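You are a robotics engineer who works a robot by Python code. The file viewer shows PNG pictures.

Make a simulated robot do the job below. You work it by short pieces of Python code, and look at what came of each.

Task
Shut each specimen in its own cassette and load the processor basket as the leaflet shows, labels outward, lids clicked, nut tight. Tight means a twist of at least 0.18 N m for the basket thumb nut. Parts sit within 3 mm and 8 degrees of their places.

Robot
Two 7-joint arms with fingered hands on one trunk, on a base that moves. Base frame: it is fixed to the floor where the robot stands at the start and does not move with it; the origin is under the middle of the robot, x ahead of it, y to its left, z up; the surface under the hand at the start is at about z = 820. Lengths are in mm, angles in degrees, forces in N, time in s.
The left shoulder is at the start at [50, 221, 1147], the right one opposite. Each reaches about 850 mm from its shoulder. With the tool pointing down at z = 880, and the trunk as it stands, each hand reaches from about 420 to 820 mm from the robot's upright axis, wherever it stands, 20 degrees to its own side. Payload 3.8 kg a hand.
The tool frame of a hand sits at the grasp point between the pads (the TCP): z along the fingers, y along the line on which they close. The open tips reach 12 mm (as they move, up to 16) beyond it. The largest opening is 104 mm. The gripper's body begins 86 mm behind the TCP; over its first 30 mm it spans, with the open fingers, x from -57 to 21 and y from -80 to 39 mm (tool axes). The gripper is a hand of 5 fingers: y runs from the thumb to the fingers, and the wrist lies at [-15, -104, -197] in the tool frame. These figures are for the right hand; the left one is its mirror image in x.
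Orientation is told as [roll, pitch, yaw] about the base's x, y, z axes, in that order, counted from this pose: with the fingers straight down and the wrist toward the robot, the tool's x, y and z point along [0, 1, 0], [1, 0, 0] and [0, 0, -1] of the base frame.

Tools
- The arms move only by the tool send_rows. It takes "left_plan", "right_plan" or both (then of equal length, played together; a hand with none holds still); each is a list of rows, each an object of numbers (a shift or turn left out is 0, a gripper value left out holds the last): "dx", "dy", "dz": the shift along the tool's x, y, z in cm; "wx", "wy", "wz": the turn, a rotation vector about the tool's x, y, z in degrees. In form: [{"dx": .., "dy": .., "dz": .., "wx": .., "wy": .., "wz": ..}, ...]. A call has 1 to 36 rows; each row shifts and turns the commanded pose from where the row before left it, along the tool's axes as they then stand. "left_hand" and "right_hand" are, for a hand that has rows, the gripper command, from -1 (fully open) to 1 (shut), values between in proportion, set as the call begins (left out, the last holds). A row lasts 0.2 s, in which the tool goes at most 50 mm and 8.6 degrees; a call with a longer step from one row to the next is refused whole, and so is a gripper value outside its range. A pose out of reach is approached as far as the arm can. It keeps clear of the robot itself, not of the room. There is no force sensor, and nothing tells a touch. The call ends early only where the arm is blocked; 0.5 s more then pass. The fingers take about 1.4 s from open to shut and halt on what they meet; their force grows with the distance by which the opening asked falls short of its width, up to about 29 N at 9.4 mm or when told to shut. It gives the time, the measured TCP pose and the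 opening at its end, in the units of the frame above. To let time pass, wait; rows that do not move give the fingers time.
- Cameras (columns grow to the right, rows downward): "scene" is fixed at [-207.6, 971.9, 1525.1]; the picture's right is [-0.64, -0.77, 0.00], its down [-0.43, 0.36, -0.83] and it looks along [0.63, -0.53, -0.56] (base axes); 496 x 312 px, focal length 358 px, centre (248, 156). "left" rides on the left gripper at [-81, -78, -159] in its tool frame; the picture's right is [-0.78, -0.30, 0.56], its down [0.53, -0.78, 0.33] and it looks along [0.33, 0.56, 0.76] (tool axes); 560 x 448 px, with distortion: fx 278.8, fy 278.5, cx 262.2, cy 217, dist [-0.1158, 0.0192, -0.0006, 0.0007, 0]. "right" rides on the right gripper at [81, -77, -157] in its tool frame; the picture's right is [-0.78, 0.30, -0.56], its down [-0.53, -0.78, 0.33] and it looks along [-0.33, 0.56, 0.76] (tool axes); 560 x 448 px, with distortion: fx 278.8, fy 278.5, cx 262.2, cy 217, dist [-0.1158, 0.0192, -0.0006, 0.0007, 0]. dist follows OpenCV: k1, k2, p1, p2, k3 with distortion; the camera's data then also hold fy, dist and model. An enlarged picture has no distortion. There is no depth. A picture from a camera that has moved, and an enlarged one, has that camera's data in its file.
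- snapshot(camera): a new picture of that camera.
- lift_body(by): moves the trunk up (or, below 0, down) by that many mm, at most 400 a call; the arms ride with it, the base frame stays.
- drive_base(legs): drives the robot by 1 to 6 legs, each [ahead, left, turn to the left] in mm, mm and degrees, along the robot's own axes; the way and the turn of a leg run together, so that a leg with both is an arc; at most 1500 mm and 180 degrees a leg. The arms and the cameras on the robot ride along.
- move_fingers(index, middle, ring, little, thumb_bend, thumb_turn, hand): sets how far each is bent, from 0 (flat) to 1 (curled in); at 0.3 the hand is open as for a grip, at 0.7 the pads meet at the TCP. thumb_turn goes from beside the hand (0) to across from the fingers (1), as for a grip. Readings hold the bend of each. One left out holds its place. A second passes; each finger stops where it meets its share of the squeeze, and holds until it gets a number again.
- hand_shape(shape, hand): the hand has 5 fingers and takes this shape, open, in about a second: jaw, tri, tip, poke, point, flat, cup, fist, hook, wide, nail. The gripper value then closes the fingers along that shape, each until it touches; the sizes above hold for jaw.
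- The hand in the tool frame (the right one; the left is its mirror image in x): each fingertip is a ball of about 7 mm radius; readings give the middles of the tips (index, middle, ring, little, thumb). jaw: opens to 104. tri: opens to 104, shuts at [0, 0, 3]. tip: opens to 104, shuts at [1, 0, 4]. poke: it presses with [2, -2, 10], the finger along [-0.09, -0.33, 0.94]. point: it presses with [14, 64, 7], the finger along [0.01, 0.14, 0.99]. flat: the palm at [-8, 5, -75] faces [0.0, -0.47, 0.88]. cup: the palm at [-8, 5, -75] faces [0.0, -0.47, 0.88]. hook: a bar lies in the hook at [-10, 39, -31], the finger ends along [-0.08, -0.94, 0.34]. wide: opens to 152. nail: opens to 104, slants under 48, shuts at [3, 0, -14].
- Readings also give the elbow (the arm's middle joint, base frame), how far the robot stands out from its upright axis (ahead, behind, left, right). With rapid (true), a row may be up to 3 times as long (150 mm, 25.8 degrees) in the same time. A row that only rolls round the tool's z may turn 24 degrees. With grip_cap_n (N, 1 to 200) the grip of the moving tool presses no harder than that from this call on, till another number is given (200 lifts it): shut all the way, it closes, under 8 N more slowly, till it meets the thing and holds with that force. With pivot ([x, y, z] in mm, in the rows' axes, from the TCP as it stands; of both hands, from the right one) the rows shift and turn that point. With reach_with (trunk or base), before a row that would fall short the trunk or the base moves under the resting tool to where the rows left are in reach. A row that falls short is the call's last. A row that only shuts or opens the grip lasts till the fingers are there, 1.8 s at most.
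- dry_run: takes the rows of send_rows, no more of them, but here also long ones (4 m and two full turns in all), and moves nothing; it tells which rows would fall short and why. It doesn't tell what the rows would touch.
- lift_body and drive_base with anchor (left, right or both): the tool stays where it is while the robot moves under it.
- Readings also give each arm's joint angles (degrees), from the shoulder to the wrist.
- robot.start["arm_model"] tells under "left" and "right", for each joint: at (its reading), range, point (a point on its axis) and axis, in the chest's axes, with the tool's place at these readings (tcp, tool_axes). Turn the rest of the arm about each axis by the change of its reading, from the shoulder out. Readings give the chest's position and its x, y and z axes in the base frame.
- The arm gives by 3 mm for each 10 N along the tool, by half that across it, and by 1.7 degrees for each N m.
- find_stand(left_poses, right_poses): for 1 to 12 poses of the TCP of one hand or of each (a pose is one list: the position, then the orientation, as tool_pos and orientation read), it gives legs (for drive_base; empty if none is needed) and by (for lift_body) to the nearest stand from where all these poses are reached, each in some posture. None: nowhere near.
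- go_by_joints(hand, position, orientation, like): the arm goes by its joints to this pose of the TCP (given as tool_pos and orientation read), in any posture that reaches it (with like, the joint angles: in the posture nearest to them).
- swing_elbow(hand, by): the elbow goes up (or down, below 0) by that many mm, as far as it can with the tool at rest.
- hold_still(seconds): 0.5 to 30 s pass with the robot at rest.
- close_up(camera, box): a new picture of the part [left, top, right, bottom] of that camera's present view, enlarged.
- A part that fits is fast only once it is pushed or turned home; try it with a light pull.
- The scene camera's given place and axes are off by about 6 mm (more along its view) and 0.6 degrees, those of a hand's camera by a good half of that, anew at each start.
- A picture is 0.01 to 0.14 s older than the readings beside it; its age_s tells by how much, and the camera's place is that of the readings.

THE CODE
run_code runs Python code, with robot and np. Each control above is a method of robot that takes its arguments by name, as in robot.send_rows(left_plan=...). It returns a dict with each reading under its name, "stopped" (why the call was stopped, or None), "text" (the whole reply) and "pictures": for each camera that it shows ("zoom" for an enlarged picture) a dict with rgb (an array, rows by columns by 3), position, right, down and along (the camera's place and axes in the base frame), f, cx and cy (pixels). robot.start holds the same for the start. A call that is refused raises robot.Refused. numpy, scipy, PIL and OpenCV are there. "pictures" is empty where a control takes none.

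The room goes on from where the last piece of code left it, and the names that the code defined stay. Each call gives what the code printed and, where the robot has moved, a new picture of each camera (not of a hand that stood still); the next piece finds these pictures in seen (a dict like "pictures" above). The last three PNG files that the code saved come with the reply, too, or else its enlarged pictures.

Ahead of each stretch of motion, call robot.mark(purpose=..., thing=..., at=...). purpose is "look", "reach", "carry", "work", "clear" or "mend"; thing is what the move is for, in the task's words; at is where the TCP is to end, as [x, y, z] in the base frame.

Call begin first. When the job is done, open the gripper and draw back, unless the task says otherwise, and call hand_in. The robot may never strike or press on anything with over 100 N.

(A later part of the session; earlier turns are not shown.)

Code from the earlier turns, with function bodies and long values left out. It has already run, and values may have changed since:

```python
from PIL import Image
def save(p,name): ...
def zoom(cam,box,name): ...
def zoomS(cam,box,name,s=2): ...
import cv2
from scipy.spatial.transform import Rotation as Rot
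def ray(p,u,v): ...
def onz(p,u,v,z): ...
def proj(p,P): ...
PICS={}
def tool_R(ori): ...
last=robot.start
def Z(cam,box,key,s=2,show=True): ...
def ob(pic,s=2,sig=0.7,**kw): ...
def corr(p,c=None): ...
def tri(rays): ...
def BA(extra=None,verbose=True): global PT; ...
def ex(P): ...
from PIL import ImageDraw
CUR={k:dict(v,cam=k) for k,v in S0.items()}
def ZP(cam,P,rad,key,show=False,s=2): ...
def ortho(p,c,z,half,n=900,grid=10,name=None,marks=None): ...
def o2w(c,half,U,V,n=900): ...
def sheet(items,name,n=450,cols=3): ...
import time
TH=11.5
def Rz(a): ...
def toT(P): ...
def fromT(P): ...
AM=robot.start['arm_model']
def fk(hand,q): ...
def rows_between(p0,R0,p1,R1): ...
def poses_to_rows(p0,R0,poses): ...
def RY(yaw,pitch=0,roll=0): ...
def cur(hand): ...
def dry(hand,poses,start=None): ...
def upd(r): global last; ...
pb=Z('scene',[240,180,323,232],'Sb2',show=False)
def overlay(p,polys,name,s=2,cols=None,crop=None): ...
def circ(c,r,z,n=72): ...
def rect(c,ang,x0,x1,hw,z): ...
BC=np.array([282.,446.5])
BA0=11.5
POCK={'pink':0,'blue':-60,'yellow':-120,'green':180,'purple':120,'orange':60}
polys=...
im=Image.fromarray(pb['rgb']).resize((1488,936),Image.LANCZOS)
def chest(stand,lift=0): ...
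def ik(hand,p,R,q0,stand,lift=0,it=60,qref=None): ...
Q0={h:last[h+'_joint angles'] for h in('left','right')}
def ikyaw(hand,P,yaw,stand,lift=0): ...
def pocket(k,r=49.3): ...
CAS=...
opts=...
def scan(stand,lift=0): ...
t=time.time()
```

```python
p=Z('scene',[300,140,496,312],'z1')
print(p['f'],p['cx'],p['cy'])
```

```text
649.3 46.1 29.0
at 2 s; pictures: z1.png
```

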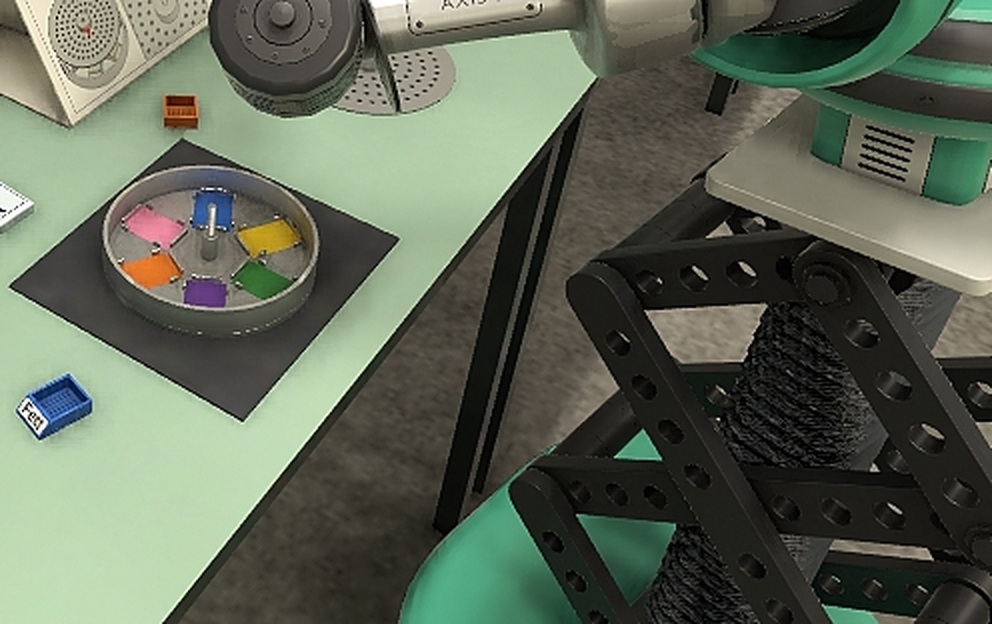

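```python
q=corr(p)
def onplane(p,u,v,ax,val):
    o,d=ray(p,u,v); return o+d*(val-o[ax])/d[ax]
P=onplane(q,828/2,285/2,0,0); print('pivot',P)
for n,(u,v) in dict(j1=(592,288),j2=(532,490),plat1=(705,180),plat2=(975,290)).items(): print(n,onplane(q,u/2,v/2,1,P[1]))
for z in (250,300): print([onz(q,u/2,v/2,z) for u,v in[(400,615),(425,555),(480,510),(560,445)]])
def RT(yaw,ty=0,tx=0): return RY(yaw)@Rot.from_euler('y',ty,degrees=True).as_matrix()@Rot.from_euler('x',tx,degrees=True).as_matrix()
def ikT(hand,P,yaw,ty,stand,lift=0):
    q=Q0[hand]; y0=stand[2]
    p0=np.array([stand[0],stand[1],0])+Rz(y0)@np.array([500,150*(1 if hand=='left' else -1),900])
    for f in (0,0.25,0.5,0.75,1):
        q,err,pts,m=ik(hand,p0+(np.array(P)-p0)*f,RT(y0+(yaw-y0)*f,ty*f),q,stand,lift,it=20 if f<1 else 60)
    return q,err,pts,m
print(RT(104.5,-20)[:,2])
for st in [(0,0,0),(0,0,11.5),(0,0,25),(0,0,40),(*fromT((-10,80)),25),(*fromT((-10,80)),40),(*fromT((-10,150)),11.5),(*fromT((-10,150)),30)]:
  for ty in (0,-15,-25):
    a=ikT('right',[707,-1,872],104.5,ty,st); b=ikT('right',[*pocket('green'),876],101.5,ty,st)
    print(np.round(st),ty,'pick',round(a[1]),a[0],'place',round(b[1]),b[0])
```

```text
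pivot [ -0.  -11.3 750.3]
j1 [188.2 -11.3 607.3]
j2 [188.6 -11.3 293.6]
plat1 [120.1 -11.3 788.7]
plat2 [-92.5 -11.3 813.2]
[array([201.3, 198.4, 250. ]), array([229.6, 119. , 250. ]), array([225.4,  23. , 250. ]), array([ 218.4, -128.2,  250. ])]
[array([185.3, 228.9, 300. ]), array([212.5, 152.6, 300. ]), array([208.5,  60.4, 300. ]), array([201.7, -84.8, 300. ])]
[ 0.3  0.1 -0.9]
[0 0 0] 0 pick 106 [  94.    -6.  -147.     8.2 -164.   -71.3 -103.1] place 162 [  73.3  -23.   -86.2   70.8 -125.3   52.5 -171.2]
[0 0 0] -15 pick 58 [  95.4   -4.9 -147.    12.8 -164.   -64.1 -113.3] place 109 [  77.   -23.   -94.8   76.8 -131.5   46.9 -171.3]
[0 0 0] -25 pick 24 [  99.6   -2.3 -147.    23.4 -164.   -55.1 -121.1] place 104 [  72.   -23.   -95.1   79.7 -145.7   50.6 -171.2]
[ 0.  0. 12.] 0 pick 75 [  94.     6.3 -147.     8.8 -164.   -77.5 -102.7] place 95 [  99.1  -23.  -105.9   63.8  -87.6   37.2 -172. ]
[ 0.  0. 12.] -15 pick 43 [  92.2    5.6 -147.     5.8 -164.   -74.  -112. ] place 37 [  83.   -23.   -93.6   72.6 -126.1   51.1 -168.7]
[ 0.  0. 12.] -25 pick 30 [ 111.3   19.1 -147.    51.6 -164.   -43.3 -126. ] place 39 [  78.   -23.   -93.2   76.5 -141.6   56.3 -167.1]
[ 0  0 25] 0 pick 50 [  90.    19.4 -147.     2.  -164.   -88.1 -102.2] place 3 [ 102.2  -14.6 -107.2   72.2  -89.5   37.5 -165.9]
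[ 0  0 25] -15 pick 60 [  89.5   19.7 -147.     2.  -164.   -83.8 -111.5] place 0 [ 100.   -15.7 -104.6   78.3 -116.    46.2 -152.6]
[ 0  0 25] -25 pick 70 [ 118.2   44.5 -147.    69.6 -164.   -35.9 -133.8] place 0 [  93.3  -16.4 -100.8   81.2 -133.3   56.5 -150.9]
[ 0  0 40] 0 pick 57 [  87.5   37.  -147.     2.  -164.   -96.  -103.6] place 0 [ 111.9    1.7 -116.9   87.8  -94.4   30.9 -147.7]
[ 0  0 40] -15 pick 93 [  87.4   37.6 -147.     2.  -164.   -92.1 -112.7] place 0 [ 108.8   -0.1 -112.4   92.5 -119.5   45.2 -134.9]
[ 0  0 40] -25 pick 115 [ 120.4   72.8 -147.    76.2 -164.   -35.3 -145.1] place 0 [ 108.9   -3.6 -113.1   94.2 -129.1   53.2 -130.3]
[-26.  76.  25.] 0 pick 53 [  89.8   26.5 -147.     2.  -164.   -89.6 -107.9] place 0 [ 113.2   -2.2 -116.    92.3  -88.4   27.9 -158.7]
[-26.  76.  25.] -15 pick 40 [  89.4   27.  -147.     2.  -164.   -85.6 -117.3] place 0 [ 113.6   -4.4 -114.5   98.7 -118.    37.8 -137.5]
[-26.  76.  25.] -25 pick 59 [  88.9   27.4 -147.     2.  -164.   -83.  -123.7] place 0 [ 110.9   -6.  -112.8  101.6 -131.1   48.4 -132.7]
[-26.  76.  40.] 0 pick 0 [ -60.4  137.2  -11.9   43.8 -147.2  -77.1 -120.1] place 0 [ 112.3   17.6 -116.3  106.2 -107.1   33.2 -140.7]
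[-26.  76.  40.] -15 pick 0 [ -43.7  136.7  -20.    67.  -141.3  -58.1 -139.2] place 0 [ 108.9   15.  -112.3  111.1 -127.9   48.8 -130.7]
[-26.  76.  40.] -25 pick 0 [ -34.1  131.4  -20.3   77.6 -141.5  -46.2 -151.1] place 0 [ 113.2    9.  -116.6  113.  -135.5   54.9 -122.9]
[-40. 145.  12.] 0 pick 97 [  91.5   17.2 -147.     3.  -164.   -83.  -112. ] place 6 [ 109.9   -2.9 -111.5   97.2  -89.7   30.3 -166.8]
[-40. 145.  12.] -15 pick 44 [  90.5   17.3 -147.     2.1 -164.   -79.2 -121.4] place 0 [ 118.7   -7.9 -116.1  103.9 -116.5   29.9 -140.7]
[-40. 145.  12.] -25 pick 11 [  89.9   17.6 -147.     2.  -164.   -76.7 -127.8] place 0 [ 113.    -7.4 -112.9  107.8 -132.8   42.9 -135.8]
[-40. 145.  30.] 0 pick 52 [  88.6   38.6 -147.     2.  -164.   -93.4 -113.5] place 0 [ 118.4   15.  -121.1  111.8 -103.    25.9 -144.8]
[-40. 145.  30.] -15 pick 30 [  88.3   39.4 -147.     2.  -164.   -89.7 -122.8] place 0 [ 110.9   15.4 -113.7  117.8 -129.    45.1 -132.9]
[-40. 145.  30.] -25 pick 52 [  87.4   40.3 -146.1    2.  -162.8  -87.5 -129.7] place 0 [ 114.4    9.9 -117.   120.5 -139.1   52.2 -124.1]
at 2 s; pictures: none, as the robot has not moved
```

```python
def standnow(): return np.array(last['robot x, y, heading'],float)
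def virt(stand,poses):
    s0=standnow(); A=Rz(s0[2]-stand[2])
    return [(np.array([s0[0],s0[1],0])+A@(np.array(p,float)-np.array([stand[0],stand[1],0])),A@R) for p,R in poses]
def short(r): 
    t=r['text'].split('\nleft fing')[0].split('\nright fing')[0]; return t[:330]
for st in [(0,0,0),(*fromT((-10,80)),25),(*fromT((-10,80)),40),(*fromT((-10,150)),11.5),(*fromT((-10,150)),30)]:
  for ty in (0,-20):
    poses=[((600,-60,980),RT(50,ty/2)),((690,-20,930),RT(104.5,ty)),((707,-1,872),RT(104.5,ty)),((690,-20,930),RT(104.5,ty)),((480,0,950),RT(104.5,ty)),((380,250,950),RT(104.5,ty)),((*pocket('green'),930),RT(101.5,ty)),((*pocket('green'),876),RT(101.5,ty))]
    print(np.round(st),ty,short(dry('right',virt(st,poses))))
```

```text
[0 0 0] 0 right hand would fall short: row 1, 2, 3, 4, 5, 6, 7, 8 (row 1: joint 7 at its end (1 is at the shoulder); short by 25.0 mm and 6.0 degrees; no clear posture reaches the last pose from here; it does with the base 0.0 mm ahead and 100.0 to the left; with reach_with the robot looks for a place from which the rows are in reach)
[0 0 0] -20 right hand would fall short: row 1, 2, 3, 4, 5, 6, 7, 8 (row 1: joint 7 at its end (1 is at the shoulder); short by 7.0 mm and 2.0 degrees; no clear posture reaches the last pose from here; it does with the base 0.0 mm ahead and 100.0 to the left; it does with the tool turned by [28.0, 6.0, 10.0] degrees about the base axes; wit
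[-26.  76.  25.] 0 right hand would fall short: row 1, 2, 3, 4, 5, 6, 7 (row 1: joint 7 at its end (1 is at the shoulder); short by 54.0 mm and 5.0 degrees; another posture of the arm reaches the last pose; with reach_with the robot looks for a place from which the rows are in reach)
[-26.  76.  25.] -20 right hand would fall short: row 1, 2, 3, 4, 5, 6 (row 1: joint 7 at its end (1 is at the shoulder); short by 39.0 mm and 4.0 degrees; another posture of the arm reaches the last pose; with reach_with the robot looks for a place from which the rows are in reach)
[-26.  76.  40.] 0 right hand would fall short: row 1, 2, 3, 4, 5, 6, 7 (row 1: joint 7 at its end (1 is at the shoulder); short by 84.0 mm and 2.0 degrees; another posture of the arm reaches the last pose; with reach_with the robot looks for a place from which the rows are in reach)
[-26.  76.  40.] -20 right hand would fall short: row 1, 2, 3, 4, 5, 6, 7, 8 (row 1: joint 7 at its end (1 is at the shoulder); short by 63.0 mm and 3.0 degrees; another posture of the arm reaches the last pose; with reach_with the robot looks for a place from which the rows are in reach)
[-40. 145.  12.] 0 right hand would fall short: row 1, 2, 3, 4, 5, 6, 7 (row 1: joint 7 at its end (1 is at the shoulder); short by 71.0 mm and 13.0 degrees; another posture of the arm reaches the last pose; with reach_with the robot looks for a place from which the rows are in reach)
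[-40. 145.  12.] -20 right hand would fall short: row 1, 2, 3, 4, 5, 6, 7 (row 1: joint 7 at its end (1 is at the shoulder); short by 69.0 mm and 12.0 degrees; another posture of the arm reaches the last pose; with reach_with the robot looks for a place from which the rows are in reach)
[-40. 145.  30.] 0 right hand would fall short: row 1, 2, 3, 4, 5, 6, 7 (row 1: joint 7 at its end (1 is at the shoulder); short by 113.0 mm and 6.0 degrees; another posture of the arm reaches the last pose; with reach_with the robot looks for a place from which the rows are in reach)
[-40. 145.  30.] -20 right hand would fall short: row 1, 2, 3, 4, 5, 6, 7 (row 1: joint 7 at its end (1 is at the shoulder); short by 98.0 mm and 6.0 degrees; another posture of the arm reaches the last pose; with reach_with the robot looks for a place from which the rows are in reach)
at 2 s; pictures: scene
```

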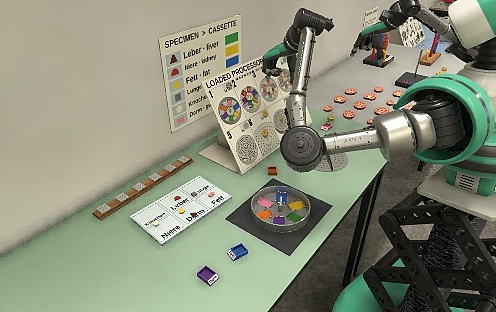

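```python
q=np.array(last['right_joint angles']); q2=q.copy(); q2[4]+=180; q2[5]*=-1; q2[6]+=180
print(fk('right',q)[0],fk('right',q2)[0],q2)
Q0['right']=q2
for st in [(0,0,0),(0,0,11.5),(0,0,25),(*fromT((0,60)),25),(*fromT((0,60)),35),(*fromT((0,100)),20),(*fromT((0,100)),30),(*fromT((0,150)),11.5),(*fromT((0,150)),30)]:
  for ty in (0,-15):
    a=ikT('right',[707,-1,872],104.5,ty,st); b=ikT('right',[*pocket('green'),876],101.5,ty,st)
    print(np.round(st),ty,'pick',round(a[1]),np.round(a[0]),'place',round(b[1]),np.round(b[0]))
```

```text
[ 464.5 -153.9   10.1] [ 464.5 -153.9   10.1] [  89.7   51.   -53.6  121.9   66.2 -102.3   59.4]
[0 0 0] 0 pick 84 [ 87.  -5. -51.  12.  85. -75. -94.] place 242 [ 67. -23. -78.  62.  55. -63.  -0.]
[0 0 0] -15 pick 37 [  87.   -5.  -58.   11.   95.  -69. -103.] place 221 [ 67. -23. -90.  70.  49. -65.   3.]
[ 0.  0. 12.] 0 pick 42 [ 90.   4. -56.   6.  93. -81. -96.] place 122 [ 63. -23. -71.  62.  50. -66.  -5.]
[ 0.  0. 12.] -15 pick 0 [ 83.  15. -59.  27.  97. -74. -95.] place 97 [ 65. -23. -77.  70.  37. -66.   0.]
[ 0  0 25] 0 pick 0 [ 83.  29. -58.  25.  99. -86. -88.] place 0 [ 85. -12. -90.  71.  72. -52.   9.]
[ 0  0 25] -15 pick 0 [ 71.  46. -56.  60. 100. -69. -82.] place 0 [ 83. -14. -90.  78.  50. -59.  17.]
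[-12.  59.  25.] 0 pick 2 [ 87.  28. -62.  12. 102. -90. -99.] place 0 [ 73.  -1. -79.  89.  59. -63.   9.]
[-12.  59.  25.] -15 pick 0 [ 71.  50. -54.  56. 103. -73. -89.] place 0 [ 76.  -2. -85.  95.  44. -66.  17.]
[-12.  59.  35.] 0 pick 0 [ 72.  56. -53.  45. 107. -87. -86.] place 0 [ 71.  11. -76.  98.  55. -65.  16.]
[-12.  59.  35.] -15 pick 0 [ 56.  68. -44.  68. 109. -69. -87.] place 0 [ 75.   9. -83. 103.  41. -69.  23.]
[-20.  98.  20.] 0 pick 24 [  88.   25.  -58.   11.   98.  -89. -102.] place 0 [ 72.   1. -80.  94.  60. -64.   7.]
[-20.  98.  20.] -15 pick 0 [ 76.  41. -55.  42. 102. -78. -97.] place 0 [ 76.   0. -86. 101.  44. -66.  15.]
[-20.  98.  30.] 0 pick 0 [ 83.  45. -65.  25. 109. -90. -97.] place 0 [ 70.  12. -76. 103.  56. -66.  14.]
[-20.  98.  30.] -15 pick 0 [ 65.  61. -50.  59. 108. -74. -93.] place 0 [ 74.  11. -84. 108.  41. -69.  21.]
[-30. 147.  12.] 0 pick 63 [  89.   18.  -55.    7.   93.  -86. -106.] place 0 [ 71.   1. -80.  98.  63. -65.   2.]
[-30. 147.  12.] -15 pick 17 [  87.   21.  -53.   11.   95.  -81. -114.] place 0 [ 74.   1. -86. 105.  46. -65.  10.]
[-30. 147.  30.] 0 pick 9 [  87.   42.  -69.   11.  111.  -94. -107.] place 0 [ 68.  22. -75. 113.  56. -67.  14.]
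[-30. 147.  30.] -15 pick 0 [  65.   62.  -49.   51.  109.  -78. -100.] place 0 [ 72.  20. -82. 119.  40. -71.  21.]
at 2 s; pictures: none, as the robot has not moved
```

```python
scan((*fromT((0,60)),28))
scan((*fromT((0,70)),33))
scan((*fromT((0,30)),28))
for ps in ([[583,808,872,0,0,101.5]],[[583,808,872,0,0,-78.5]],[[583,808,872,0,0,-78.5],[643,524,872,0,0,-78.5],[330,457,876,0,0,-78.5],[233,437,876,0,0,-78.5]]):
    print(robot.find_stand(left_poses=ps)['text'])
```

```text
stand (np.float64(-11.962076065031832), np.float64(58.79548227724978), 28) 0
  right  green  104.5: err    0 m   27 j4   29 elb z 1094 |  101.5 err    0 m   25 j4   92 elb z 1024
  right yellow   87.5: err    0 m    3 j4  141 elb z 1197 |  161.5 err    0 m   21 j4   66 elb z 1063
  right yellow  -92.5: err   63 m    0 j4  123 elb z 1290 |  -18.5 err    0 m    1 j4   72 elb z 1135
  right   pink   10.0: err    0 m    6 j4  138 elb z 1128 |  -78.5 err  104 m    0 j4   39 elb z 1113
  right   pink  190.0: err    0 m   18 j4   89 elb z 1169 |  101.5 err    0 m   25 j4   75 elb z 1039
  right orange   48.5: err    0 m   38 j4  101 elb z 1025 |  161.5 err   32 m    0 j4   26 elb z 1110
   left yellow  -92.5: err    0 m   17 j4   81 elb z 1054 |  -18.5 err    0 m   11 j4  133 elb z 1062
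   left   pink   10.0: err    0 m    1 j4   69 elb z 1075 |  -78.5 err    0 m   30 j4   87 elb z 1060
   left orange -131.5: err    0 m   17 j4   46 elb z 1136 |  -18.5 err    0 m   30 j4  114 elb z 1054
   left purple   99.5: err    0 m   25 j4   95 elb z 1104 |   41.5 err    0 m    7 j4  137 elb z 1078
   left purple  -80.5: err    8 m    9 j4   11 elb z 1112 | -138.5 err    0 m   18 j4   87 elb z 1173
   left   blue   -6.0: err    0 m   41 j4  103 elb z 1111 | -138.5 err    0 m   20 j4   79 elb z 1162
   left   blue  174.0: err    1 m    3 j4   74 elb z 1206 |   41.5 err    0 m   13 j4  131 elb z 1079
stand (np.float64(-13.955755409203803), np.float64(68.59472932345808), 33) 0
  right  green  104.5: err    0 m   28 j4   40 elb z 1087 |  101.5 err    0 m   33 j4   99 elb z 1019
  right yellow   87.5: err    0 m    1 j4  143 elb z 1218 |  161.5 err    0 m   30 j4   76 elb z 1046
  right yellow  -92.5: err   72 m    0 j4  130 elb z 1212 |  -18.5 err    0 m    7 j4   80 elb z 1173
  right   pink   10.0: err    0 m    2 j4  142 elb z 1174 |  -78.5 err   64 m    0 j4   35 elb z 1116
  right   pink  190.0: err    0 m   17 j4   95 elb z 1164 |  101.5 err    0 m   34 j4   84 elb z 1033
  right orange   48.5: err    0 m   36 j4  108 elb z 1025 |  161.5 err    3 m    3 j4   23 elb z 1110
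   left yellow  -92.5: err    0 m    9 j4   74 elb z 1079 |  -18.5 err    0 m   15 j4  129 elb z 1028
   left   pink   10.0: err  122 m    0 j4   66 elb z 1115 |  -78.5 err    0 m   30 j4   82 elb z 1062
   left orange -131.5: err    0 m   13 j4   30 elb z 1129 |  -18.5 err    0 m   33 j4  111 elb z 1026
   left purple   99.5: err    0 m   26 j4   92 elb z 1111 |   41.5 err    0 m   10 j4  134 elb z 1051
   left purple  -80.5: err   14 m    9 j4   11 elb z 1112 | -138.5 err    0 m   18 j4   82 elb z 1175
   left   blue   -6.0: err    0 m   43 j4  101 elb z 1060 | -138.5 err    0 m   19 j4   73 elb z 1162
   left   blue  174.0: err    0 m    4 j4   69 elb z 1205 |   41.5 err    0 m   18 j4  126 elb z 1084
stand (np.float64(-5.981038032515916), np.float64(29.39774113862489), 28) 0
  right  green  104.5: err    0 m   28 j4   33 elb z 1087 |  101.5 err    0 m   20 j4   84 elb z 1041
  right yellow   87.5: err    0 m    2 j4  142 elb z 1174 |  161.5 err    0 m   14 j4   56 elb z 1087
  right yellow  -92.5: err   67 m    0 j4  120 elb z 1312 |  -18.5 err   20 m    0 j4   66 elb z 1097
  right   pink   10.0: err    0 m    6 j4  138 elb z 1102 |  -78.5 err  135 m    0 j4   39 elb z 1114
  right   pink  190.0: err    0 m   19 j4   88 elb z 1167 |  101.5 err    0 m   20 j4   66 elb z 1063
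  right orange   48.5: err    0 m   38 j4   96 elb z 1028 |  161.5 err   59 m    0 j4   27 elb z 1109
   left yellow  -92.5: err    0 m   22 j4   85 elb z 1029 |  -18.5 err    0 m   14 j4  130 elb z 1081
   left   pink   10.0: err    0 m    7 j4   76 elb z 1074 |  -78.5 err    0 m   29 j4   83 elb z 1070
   left orange -131.5: err    0 m   16 j4   45 elb z 1140 |  -18.5 err    0 m   34 j4  110 elb z 1060
   left purple   99.5: err    0 m   26 j4   90 elb z 1089 |   41.5 err    0 m   10 j4  134 elb z 1094
   left purple  -80.5: err   30 m    9 j4   11 elb z 1114 | -138.5 err    0 m   17 j4   83 elb z 1176
   left   blue   -6.0: err    0 m   47 j4   97 elb z 1104 | -138.5 err    0 m   19 j4   77 elb z 1167
   left   blue  174.0: err    0 m    7 j4   70 elb z 1192 |   41.5 err    0 m   14 j4  130 elb z 1060
legs: [[0.0, 300.0, 0.0], [0.0, 0.0, -30.0]]
by: 0.0
legs: [[0.0, 525.0, 0.0], [0.0, 0.0, -15.0]]
by: 0.0
legs: [[-75.0, 600.0, 0.0], [0.0, 0.0, -30.0]]
by: 0.0
at 2 s; pictures: scene
```

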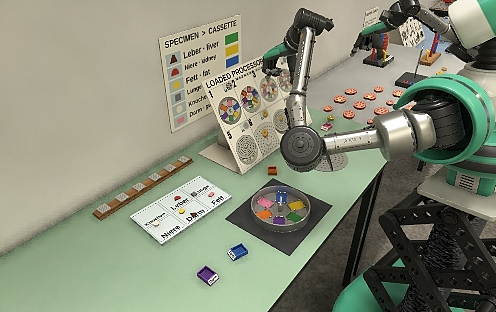

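```python
scn=corr(CUR['scene'])
def onT(p,u,v,ax,val):
    o,d=ray(p,u,v); n=Rz(TH)[:,ax]; return o+d*(val-o@n)/(d@n)
P=onT(corr(PICS['S0d']),478/2,345/2,1,318); print('leaf top left',P,toT(P))
for n,(u,v) in dict(sample=(378,62),pins=(430,60),blk=(410,82),slice=(380,110)).items(): print(n,onz(scn,u,v,820))
print('R blk',onz(corr(CUR['right']),385,380,820))
ST1=(*fromT((-5,60)),29.)
def rel(stand,P,frm=(0,0,0)):
    return Rz(frm[2]-stand[2])@(np.array(P,float)-np.array([stand[0],stand[1],0]))+np.array([frm[0],frm[1],0])
Pa=np.array([*fromT((560,-185)),1010]); Pb=rel(ST1,Pa); print(Pa,Pb)
q,e,pts,m=ikT('right',Pa,95,-10,ST1); print(q,e,m,pts[3])
qs=np.array(last['right_joint angles']); cp,cR=chest((0,0,0))
for f in np.linspace(0,1,9):
    t,R,pts,_=fk('right',qs+(q-qs)*f); print(cR@t+cp,(cR@R)[:,2].round(2).tolist(),cR@pts[3]+cp)
Z('scene',[340,0,496,130],'z1')
```

```text
leaf top left [ 618.1  450.3 1121.5] [695.5 318. ]
sample [ 827.3 -873.1  820. ]
pins [  651.8 -1129.9   820. ]
blk [ 558.1 -739.9  820. ]
slice [ 481.7 -354.5  820. ]
R blk [ 521.6 -705.6  820. ]
[ 585.6  -69.6 1010. ] [ 465.2 -403.6 1010. ]
[ 62.9  89.8 -45.2  99.  118.1 -71.9 -62.1] 0.018209310767160283 43.07449302548741 [ 303.3 -352.5 1152. ]
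[ 473.  -154.9 1097.6] [-0.0, 0.0, -1.0] [ 253.7 -434.1 1135.6]
[ 427.6  -75.4 1104.3] [-0.32, 0.5, -0.81] [ 234.2 -450.6 1128.1]
[ 407.9  -34.7 1191.3] [-0.47, 0.85, -0.23] [ 213.3 -465.4 1123.1]
[ 455.7  -69.2 1301.8] [-0.25, 0.85, 0.47] [ 191.4 -478.5 1120.8]
[ 552.8 -178.2 1352.7] [0.27, 0.46, 0.84] [ 168.8 -489.7 1121.4]
[ 635.2 -314.8 1300.3] [0.75, -0.08, 0.65] [ 146.1 -498.9 1124.9]
[ 646.5 -413.8 1174.5] [0.9, -0.44, 0.02] [ 123.6 -506.  1131.2]
[ 578.1 -437.8 1054.3] [0.64, -0.41, -0.65] [ 101.8 -511.1 1140.3]
[ 465.2 -403.6 1010. ] [0.16, -0.07, -0.98] [  81.1 -514.  1152. ]
at 2 s; pictures: z1.png
```

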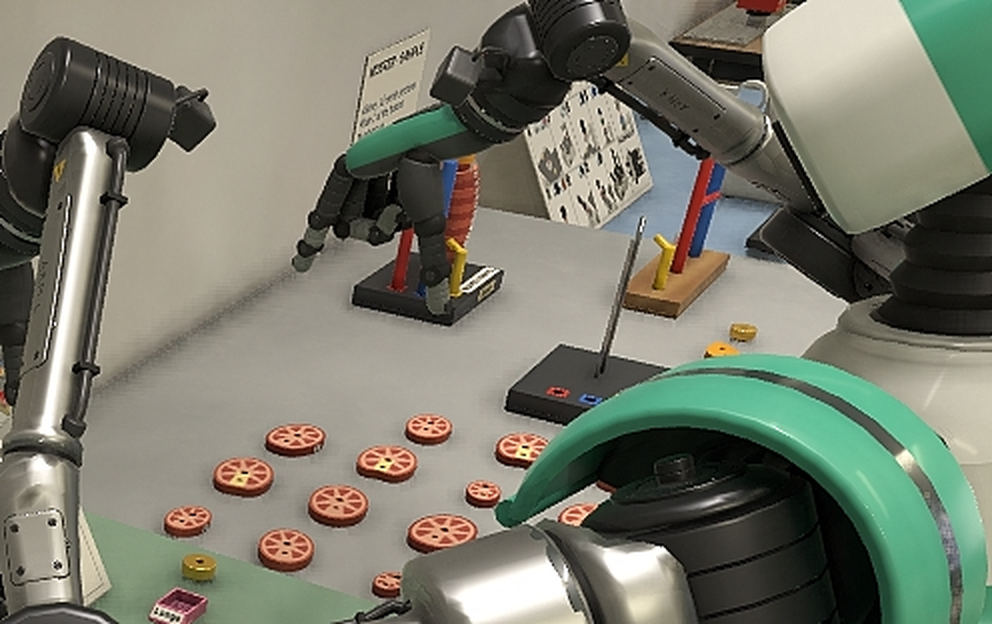

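```python
R00=tool_R([0,0,0])
def rpy(R): return Rot.from_matrix(R@R00.T).as_euler('xyz',degrees=True)
robot.mark(purpose='reach',thing='green cassette',at=[465,-400,1020])
r=upd(robot.go_by_joints(hand='right',position=[465.,-400.,1020.],orientation=[float(a) for a in rpy(RT(66,-10))],like=[float(a) for a in q]))
print(r['text'])
```

```text
clock: 7.1
left_tool_pos: [506.1, 240.6, 1100.8]
left_orientation: [0.0, -0.1, 0.1]
left_opening: 104.1
left_shape: tip
left_bend: [0.3, 0.93, 0.95, 0.96, 0.3, 0.97]
left_fingertips: [[0.3, 58.0, 2.2], [9.1, -4.2, -47.8], [25.5, -7.5, -54.0], [35.7, -8.2, -61.2], [-0.4, -59.6, 1.8]]
left_joint angles: [69.8, 48.5, -26.7, 114.8, 56.9, -108.2, 38.0]
left_elbow: [243.9, 431.8, 1072.9]
right_tool_pos: [465.1, -399.4, 1020.3]
right_orientation: [-9.8, -0.1, 66.2]
right_opening: 104.0
right_shape: tip
right_bend: [0.3, 0.93, 0.95, 0.96, 0.3, 0.97]
right_fingertips: [[-0.6, 58.1, 2.1], [-9.2, -3.7, -46.9], [-24.7, -6.9, -54.9], [-35.7, -7.8, -61.1], [0.9, -59.6, 2.3]]
right_joint angles: [75.6, 89.2, -55.4, 98.8, 118.0, -74.0, -60.7]
right_elbow: [81.2, -513.4, 1149.5]
trunk travel left (down, up): [-225.0, 231.0]
robot x, y, heading: [0.2, 0.9, -0.1]
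stands out: [574.0, 316.0, 511.0, 568.0]
chest position: [11.6, 1.3, 1150.1]
chest axes: [[0.9896, 0.0, -0.1441], [0.0, 1.0, 0.0], [0.1441, 0.0, 0.9896]]
at 7 s; pictures: scene, right
```

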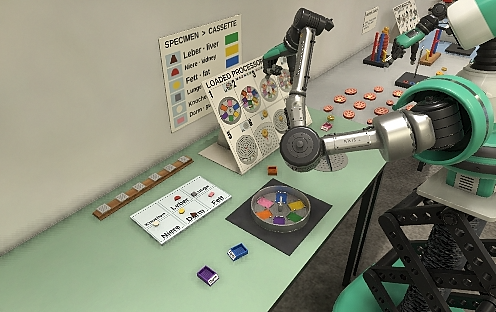

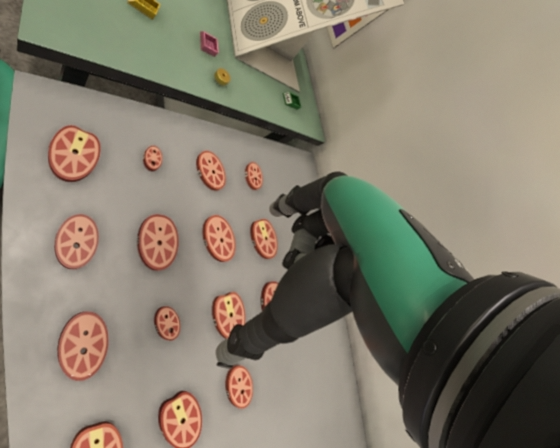

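```python
Z('right',[175,20,268,95],'R1a'); Z('right',[245,60,338,135],'R1b')
def pp(k,z): return (*pocket(k),z)
def cz(k,z): return (*CAS[k][0],z)
seqR=[((585,-70,1010),RT(95,-10)),((690,-10,930),RT(104.5,-15)),(cz('green',872),RT(104.5,-15)),((690,-10,930),RT(104.5,-15)),((480,20,950),RT(104.5,-15)),((350,250,950),RT(104.5,-15)),(pp('green',930),RT(101.5,-15)),(pp('green',876),RT(101.5,-15)),(pp('green',940),RT(101.5,-15)),
 ((400,200,950),RT(150)),(cz('pink',930),RT(190)),(cz('pink',872),RT(190)),(cz('pink',930),RT(190)),((400,200,950),RT(150)),(pp('pink',930),RT(101.5)),(pp('pink',876),RT(101.5))]
print(short(dry('right',virt(ST1,seqR))))
seqL=[(cz('yellow',930),RT(-92.5)),(cz('yellow',872),RT(-92.5)),(cz('yellow',930),RT(-92.5)),(pp('yellow',930),RT(-18.5)),(pp('yellow',876),RT(-18.5)),(pp('yellow',930),RT(-18.5)),
 (cz('orange',930),RT(-131.5)),(cz('orange',872),RT(-131.5)),(pp('orange',930),RT(-18.5)),(pp('orange',876),RT(-18.5)),
 (cz('blue',930),RT(-6)),(cz('blue',872),RT(-6)),(pp('blue',930),RT(-138.5)),(pp('blue',876),RT(-138.5)),
 (cz('purple',930),RT(0)),(cz('purple',872),RT(99.5)),(pp('purple',930),RT(41.5)),(pp('purple',876),RT(41.5))]
print(short(dry('left',virt(ST1,seqL))))
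```

```text
every row is in reach
every row is in reach
at 7 s; pictures: scene, R1a.png, R1b.png
```

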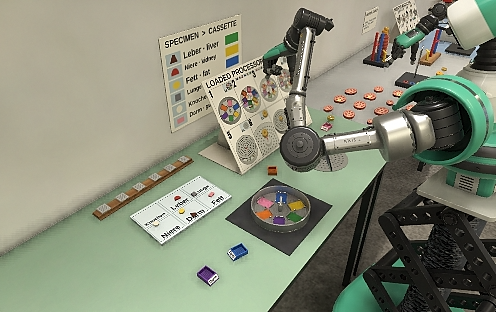

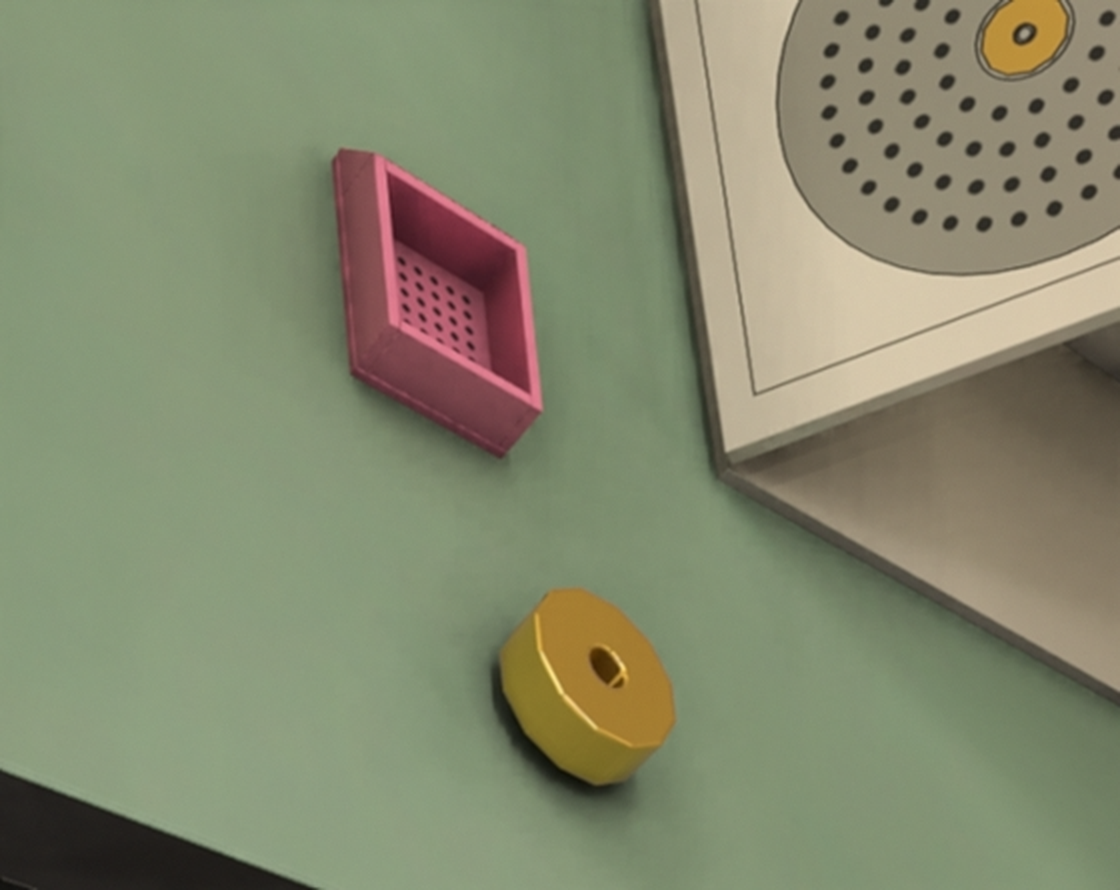

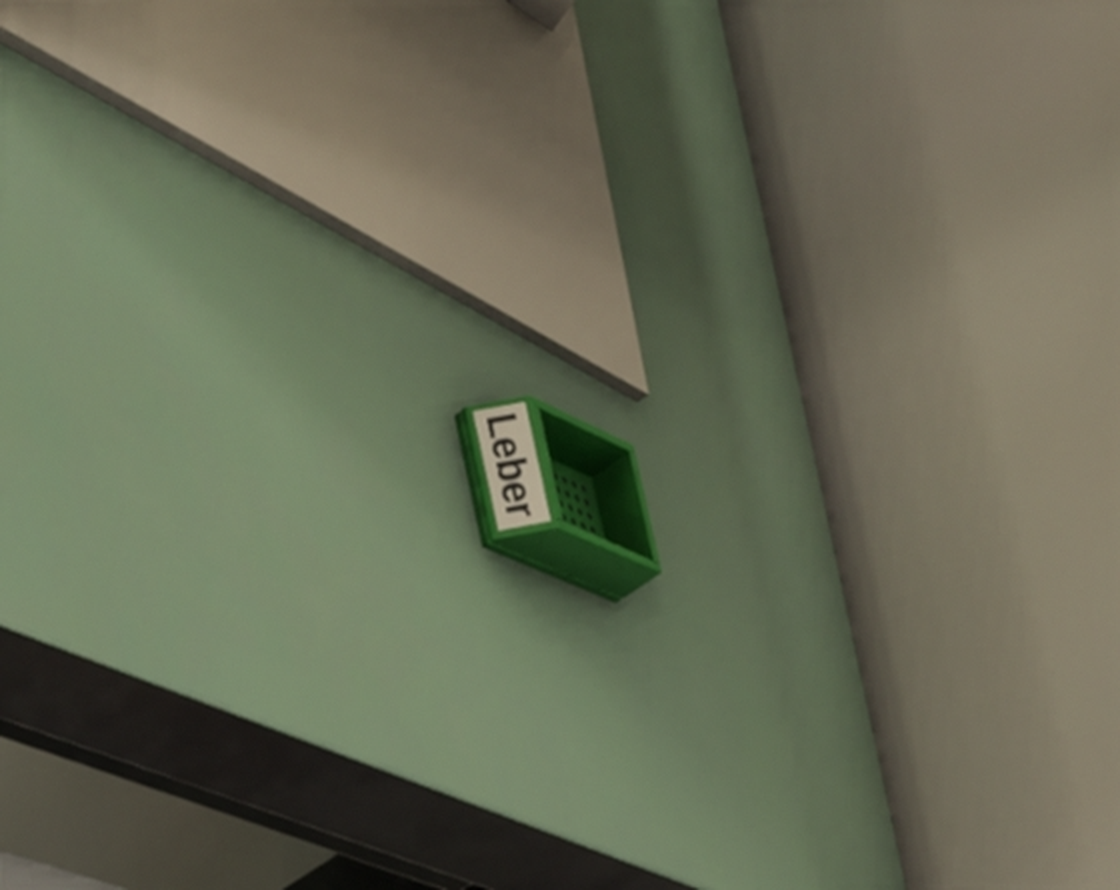

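```python
ob('R1a',lfR=(755,394),pkA=(541,409),pkB=(396,329),nut=(608,666))
ob('R1b',gl1=(526,402),gl2=(474,409),gl3=(499,531),gl4=(551,520),gA=(660,571),gB=(632,445))
robot.mark(purpose='reach',thing='green cassette',at=[580,-65,1020])
r=upd(robot.drive_base(legs=[[-9,61,29.5]]))
print(r['text'])
im=Image.fromarray(PICS['c0green']['rgb']).resize((1120,890),Image.LANCZOS); im.save('z1.png')
```

```text
clock: 9.3
left_tool_pos: [296.6, 516.2, 1101.1]
left_orientation: [-0.1, 0.0, 29.5]
left_opening: 104.1
left_shape: tip
left_bend: [0.3, 0.93, 0.95, 0.96, 0.3, 0.97]
left_fingertips: [[0.3, 58.0, 2.2], [9.1, -4.2, -47.8], [25.5, -7.5, -54.0], [35.7, -8.2, -61.2], [-0.4, -59.6, 1.8]]
left_joint angles: [69.8, 48.5, -26.7, 114.8, 56.8, -108.2, 38.0]
left_elbow: [-24.5, 549.7, 1071.2]
right_tool_pos: [576.9, -61.7, 1019.4]
right_orientation: [-9.8, 0.0, 95.6]
right_opening: 104.0
right_shape: tip
right_bend: [0.3, 0.93, 0.95, 0.96, 0.3, 0.97]
right_fingertips: [[-0.6, 58.1, 2.1], [-9.2, -3.7, -46.9], [-24.7, -6.9, -54.9], [-35.7, -7.8, -61.1], [0.9, -59.6, 2.3]]
right_joint angles: [75.6, 89.2, -55.4, 98.8, 117.9, -74.0, -60.7]
right_elbow: [299.2, -345.4, 1152.3]
trunk travel left (down, up): [-222.0, 234.0]
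robot x, y, heading: [-25.2, 59.5, 29.5]
stands out: [574.0, 370.0, 512.0, 567.0]
chest position: [-14.0, 62.8, 1149.7]
chest axes: [[0.8613, 0.4872, -0.1441], [-0.4924, 0.8704, -0.0006], [0.1251, 0.0715, 0.9896]]
at 9 s; pictures: scene, right, left, z1.png
```

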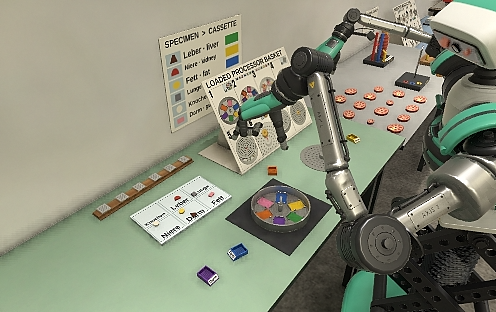

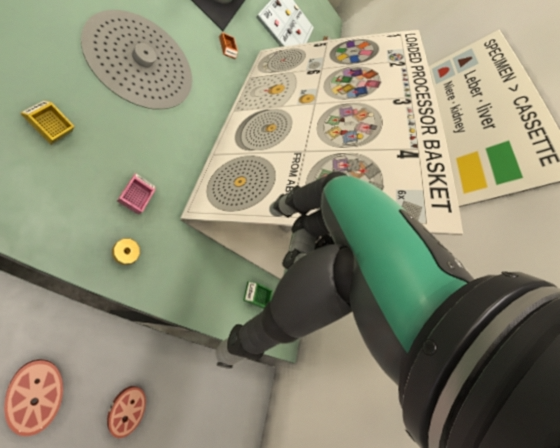

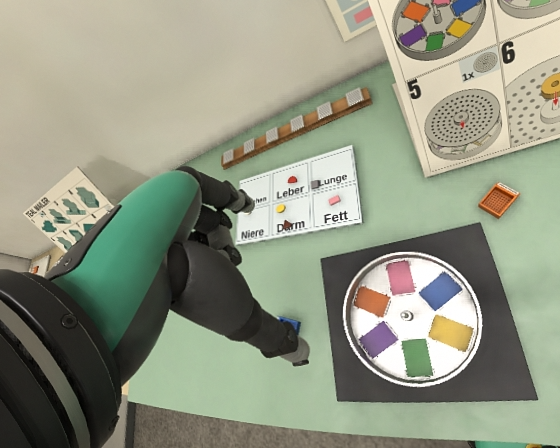

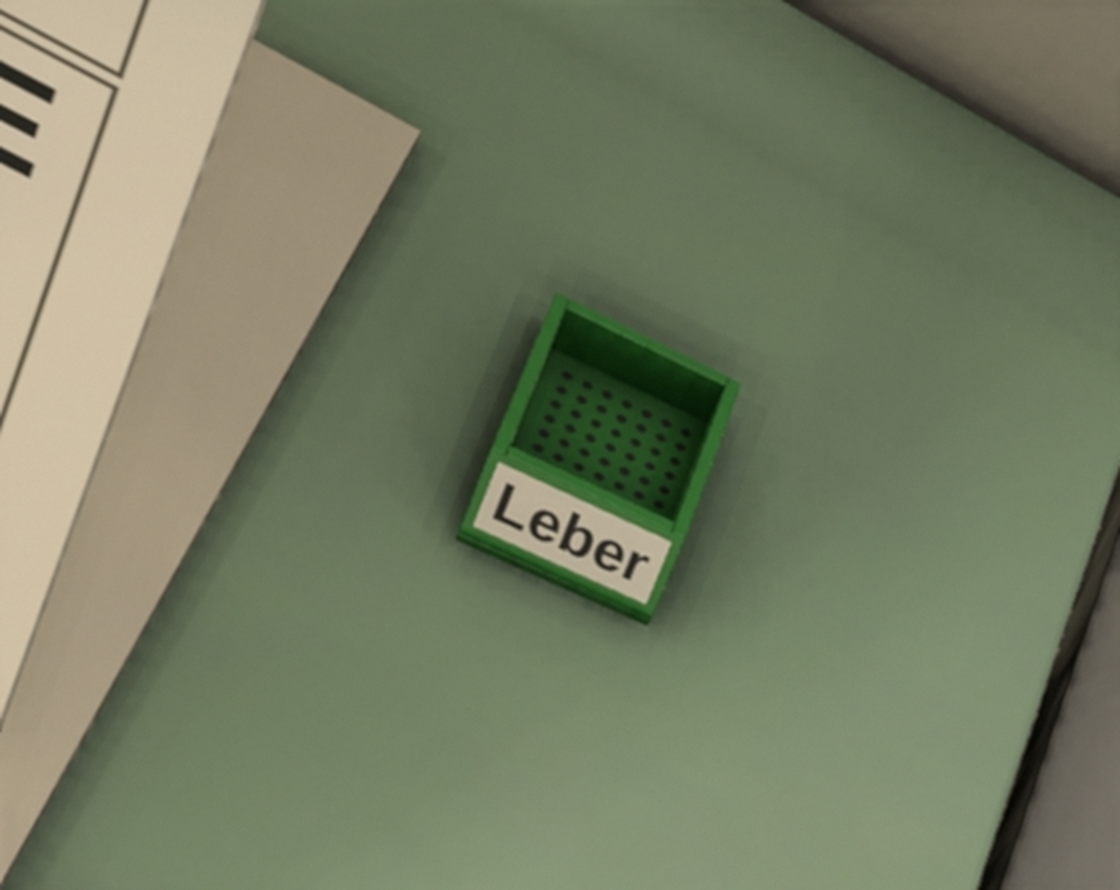

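```python
ob('c0green',gl1=(499,462),gl2=(473,526),gl3=(647,603),gl4=(671,541),gA=(740,384),gB=(559,295))
Z('left',[325,245,500,385],'L2bask'); Z('left',[230,135,370,247],'L2board'); Z('left',[415,150,530,242],'L2or')
```

```text
at 9 s; pictures: L2bask.png, L2board.png, L2or.png
```

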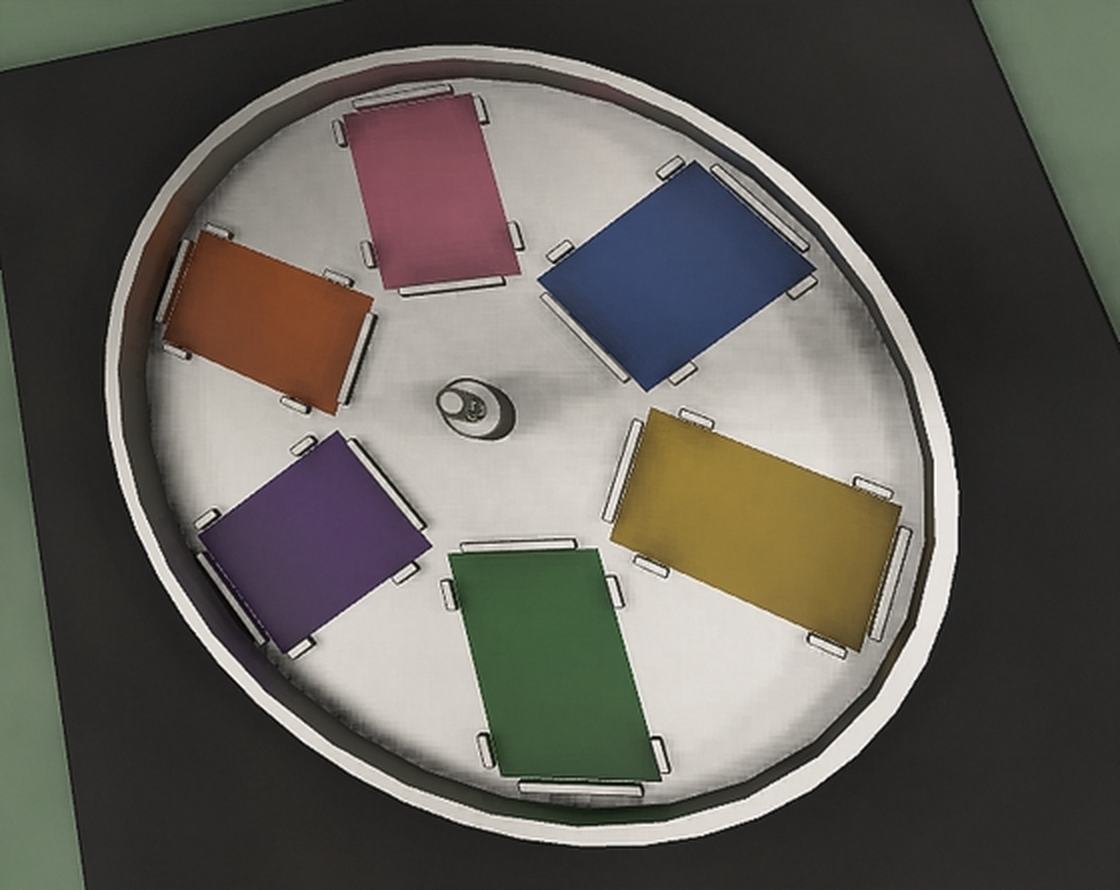

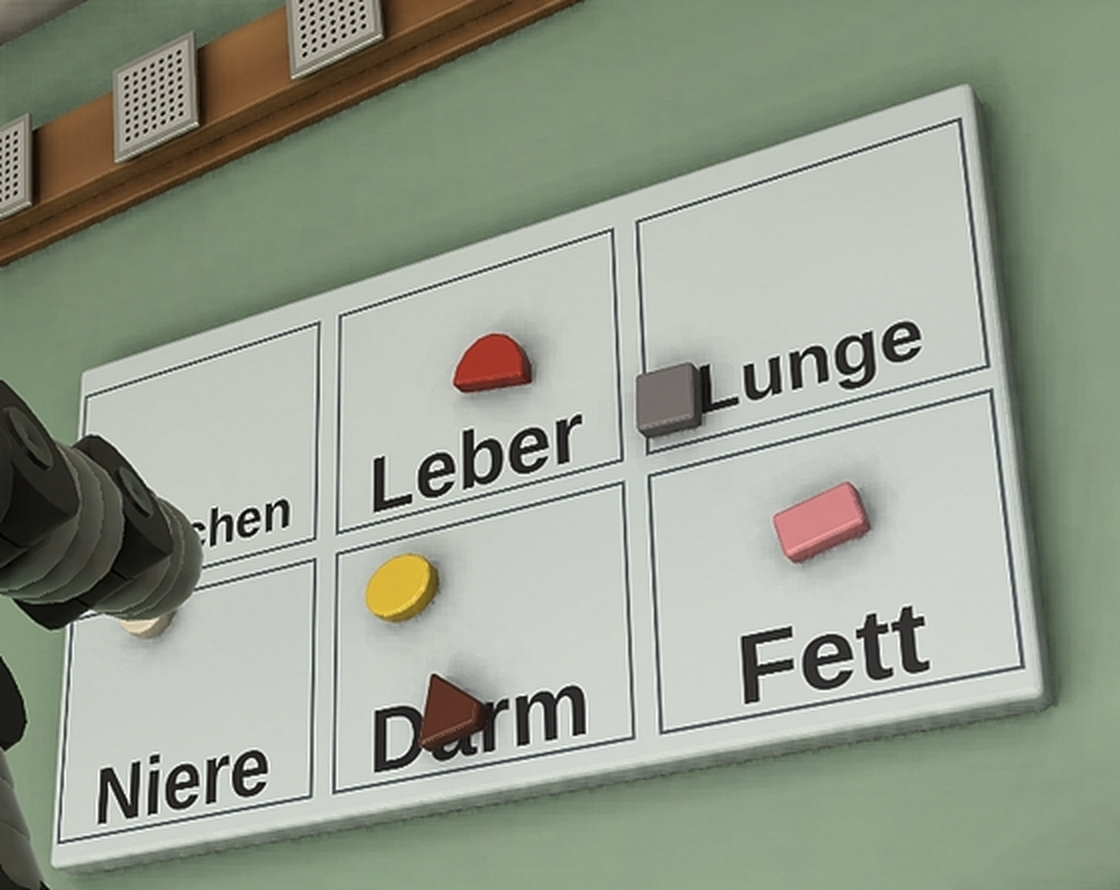

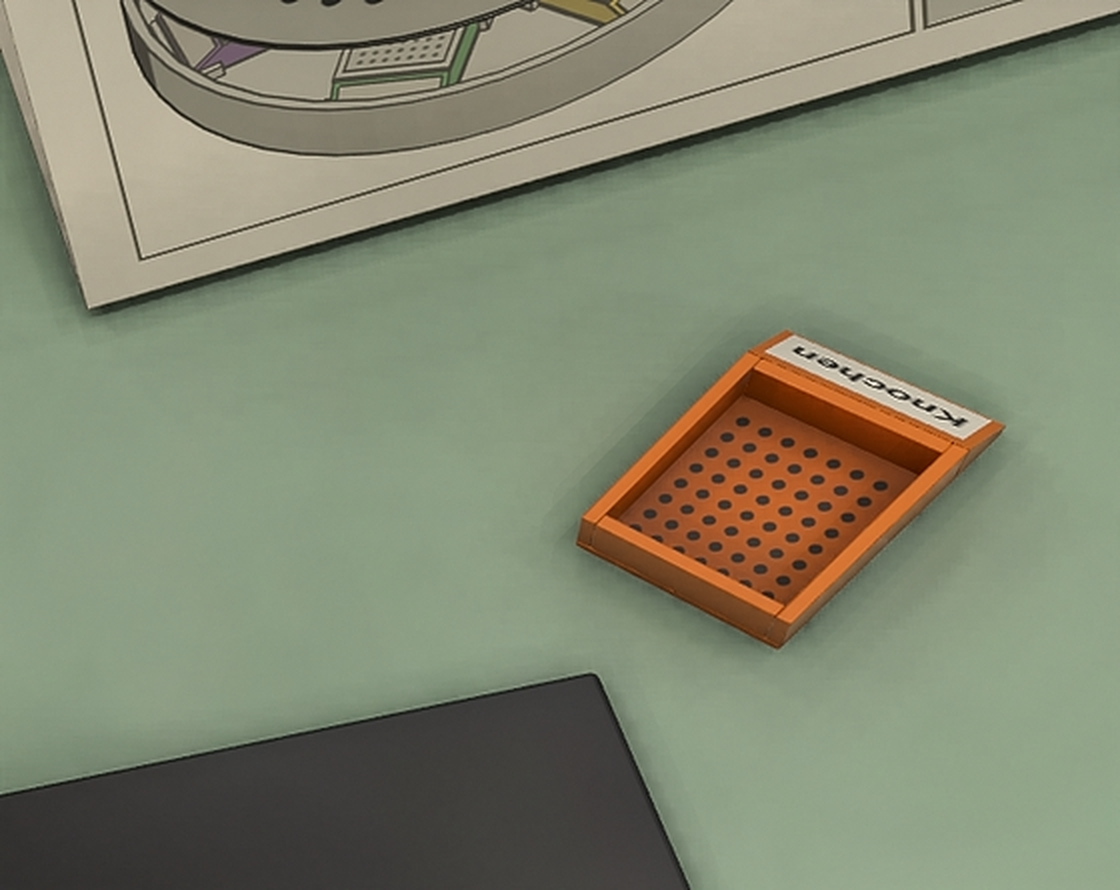

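```python
Z('right',[95,165,225,269],'R2a'); Z('right',[210,255,303,330],'R2g'); Z('right',[195,0,320,100],'R2o')
Z('right',[5,85,98,160],'R2y',show=False); Z('right',[70,0,205,108],'R2c',show=False); Z('left',[205,75,385,219],'L2lids',show=False)
```

```text
at 9 s; pictures: R2a.png, R2g.png, R2o.png
```

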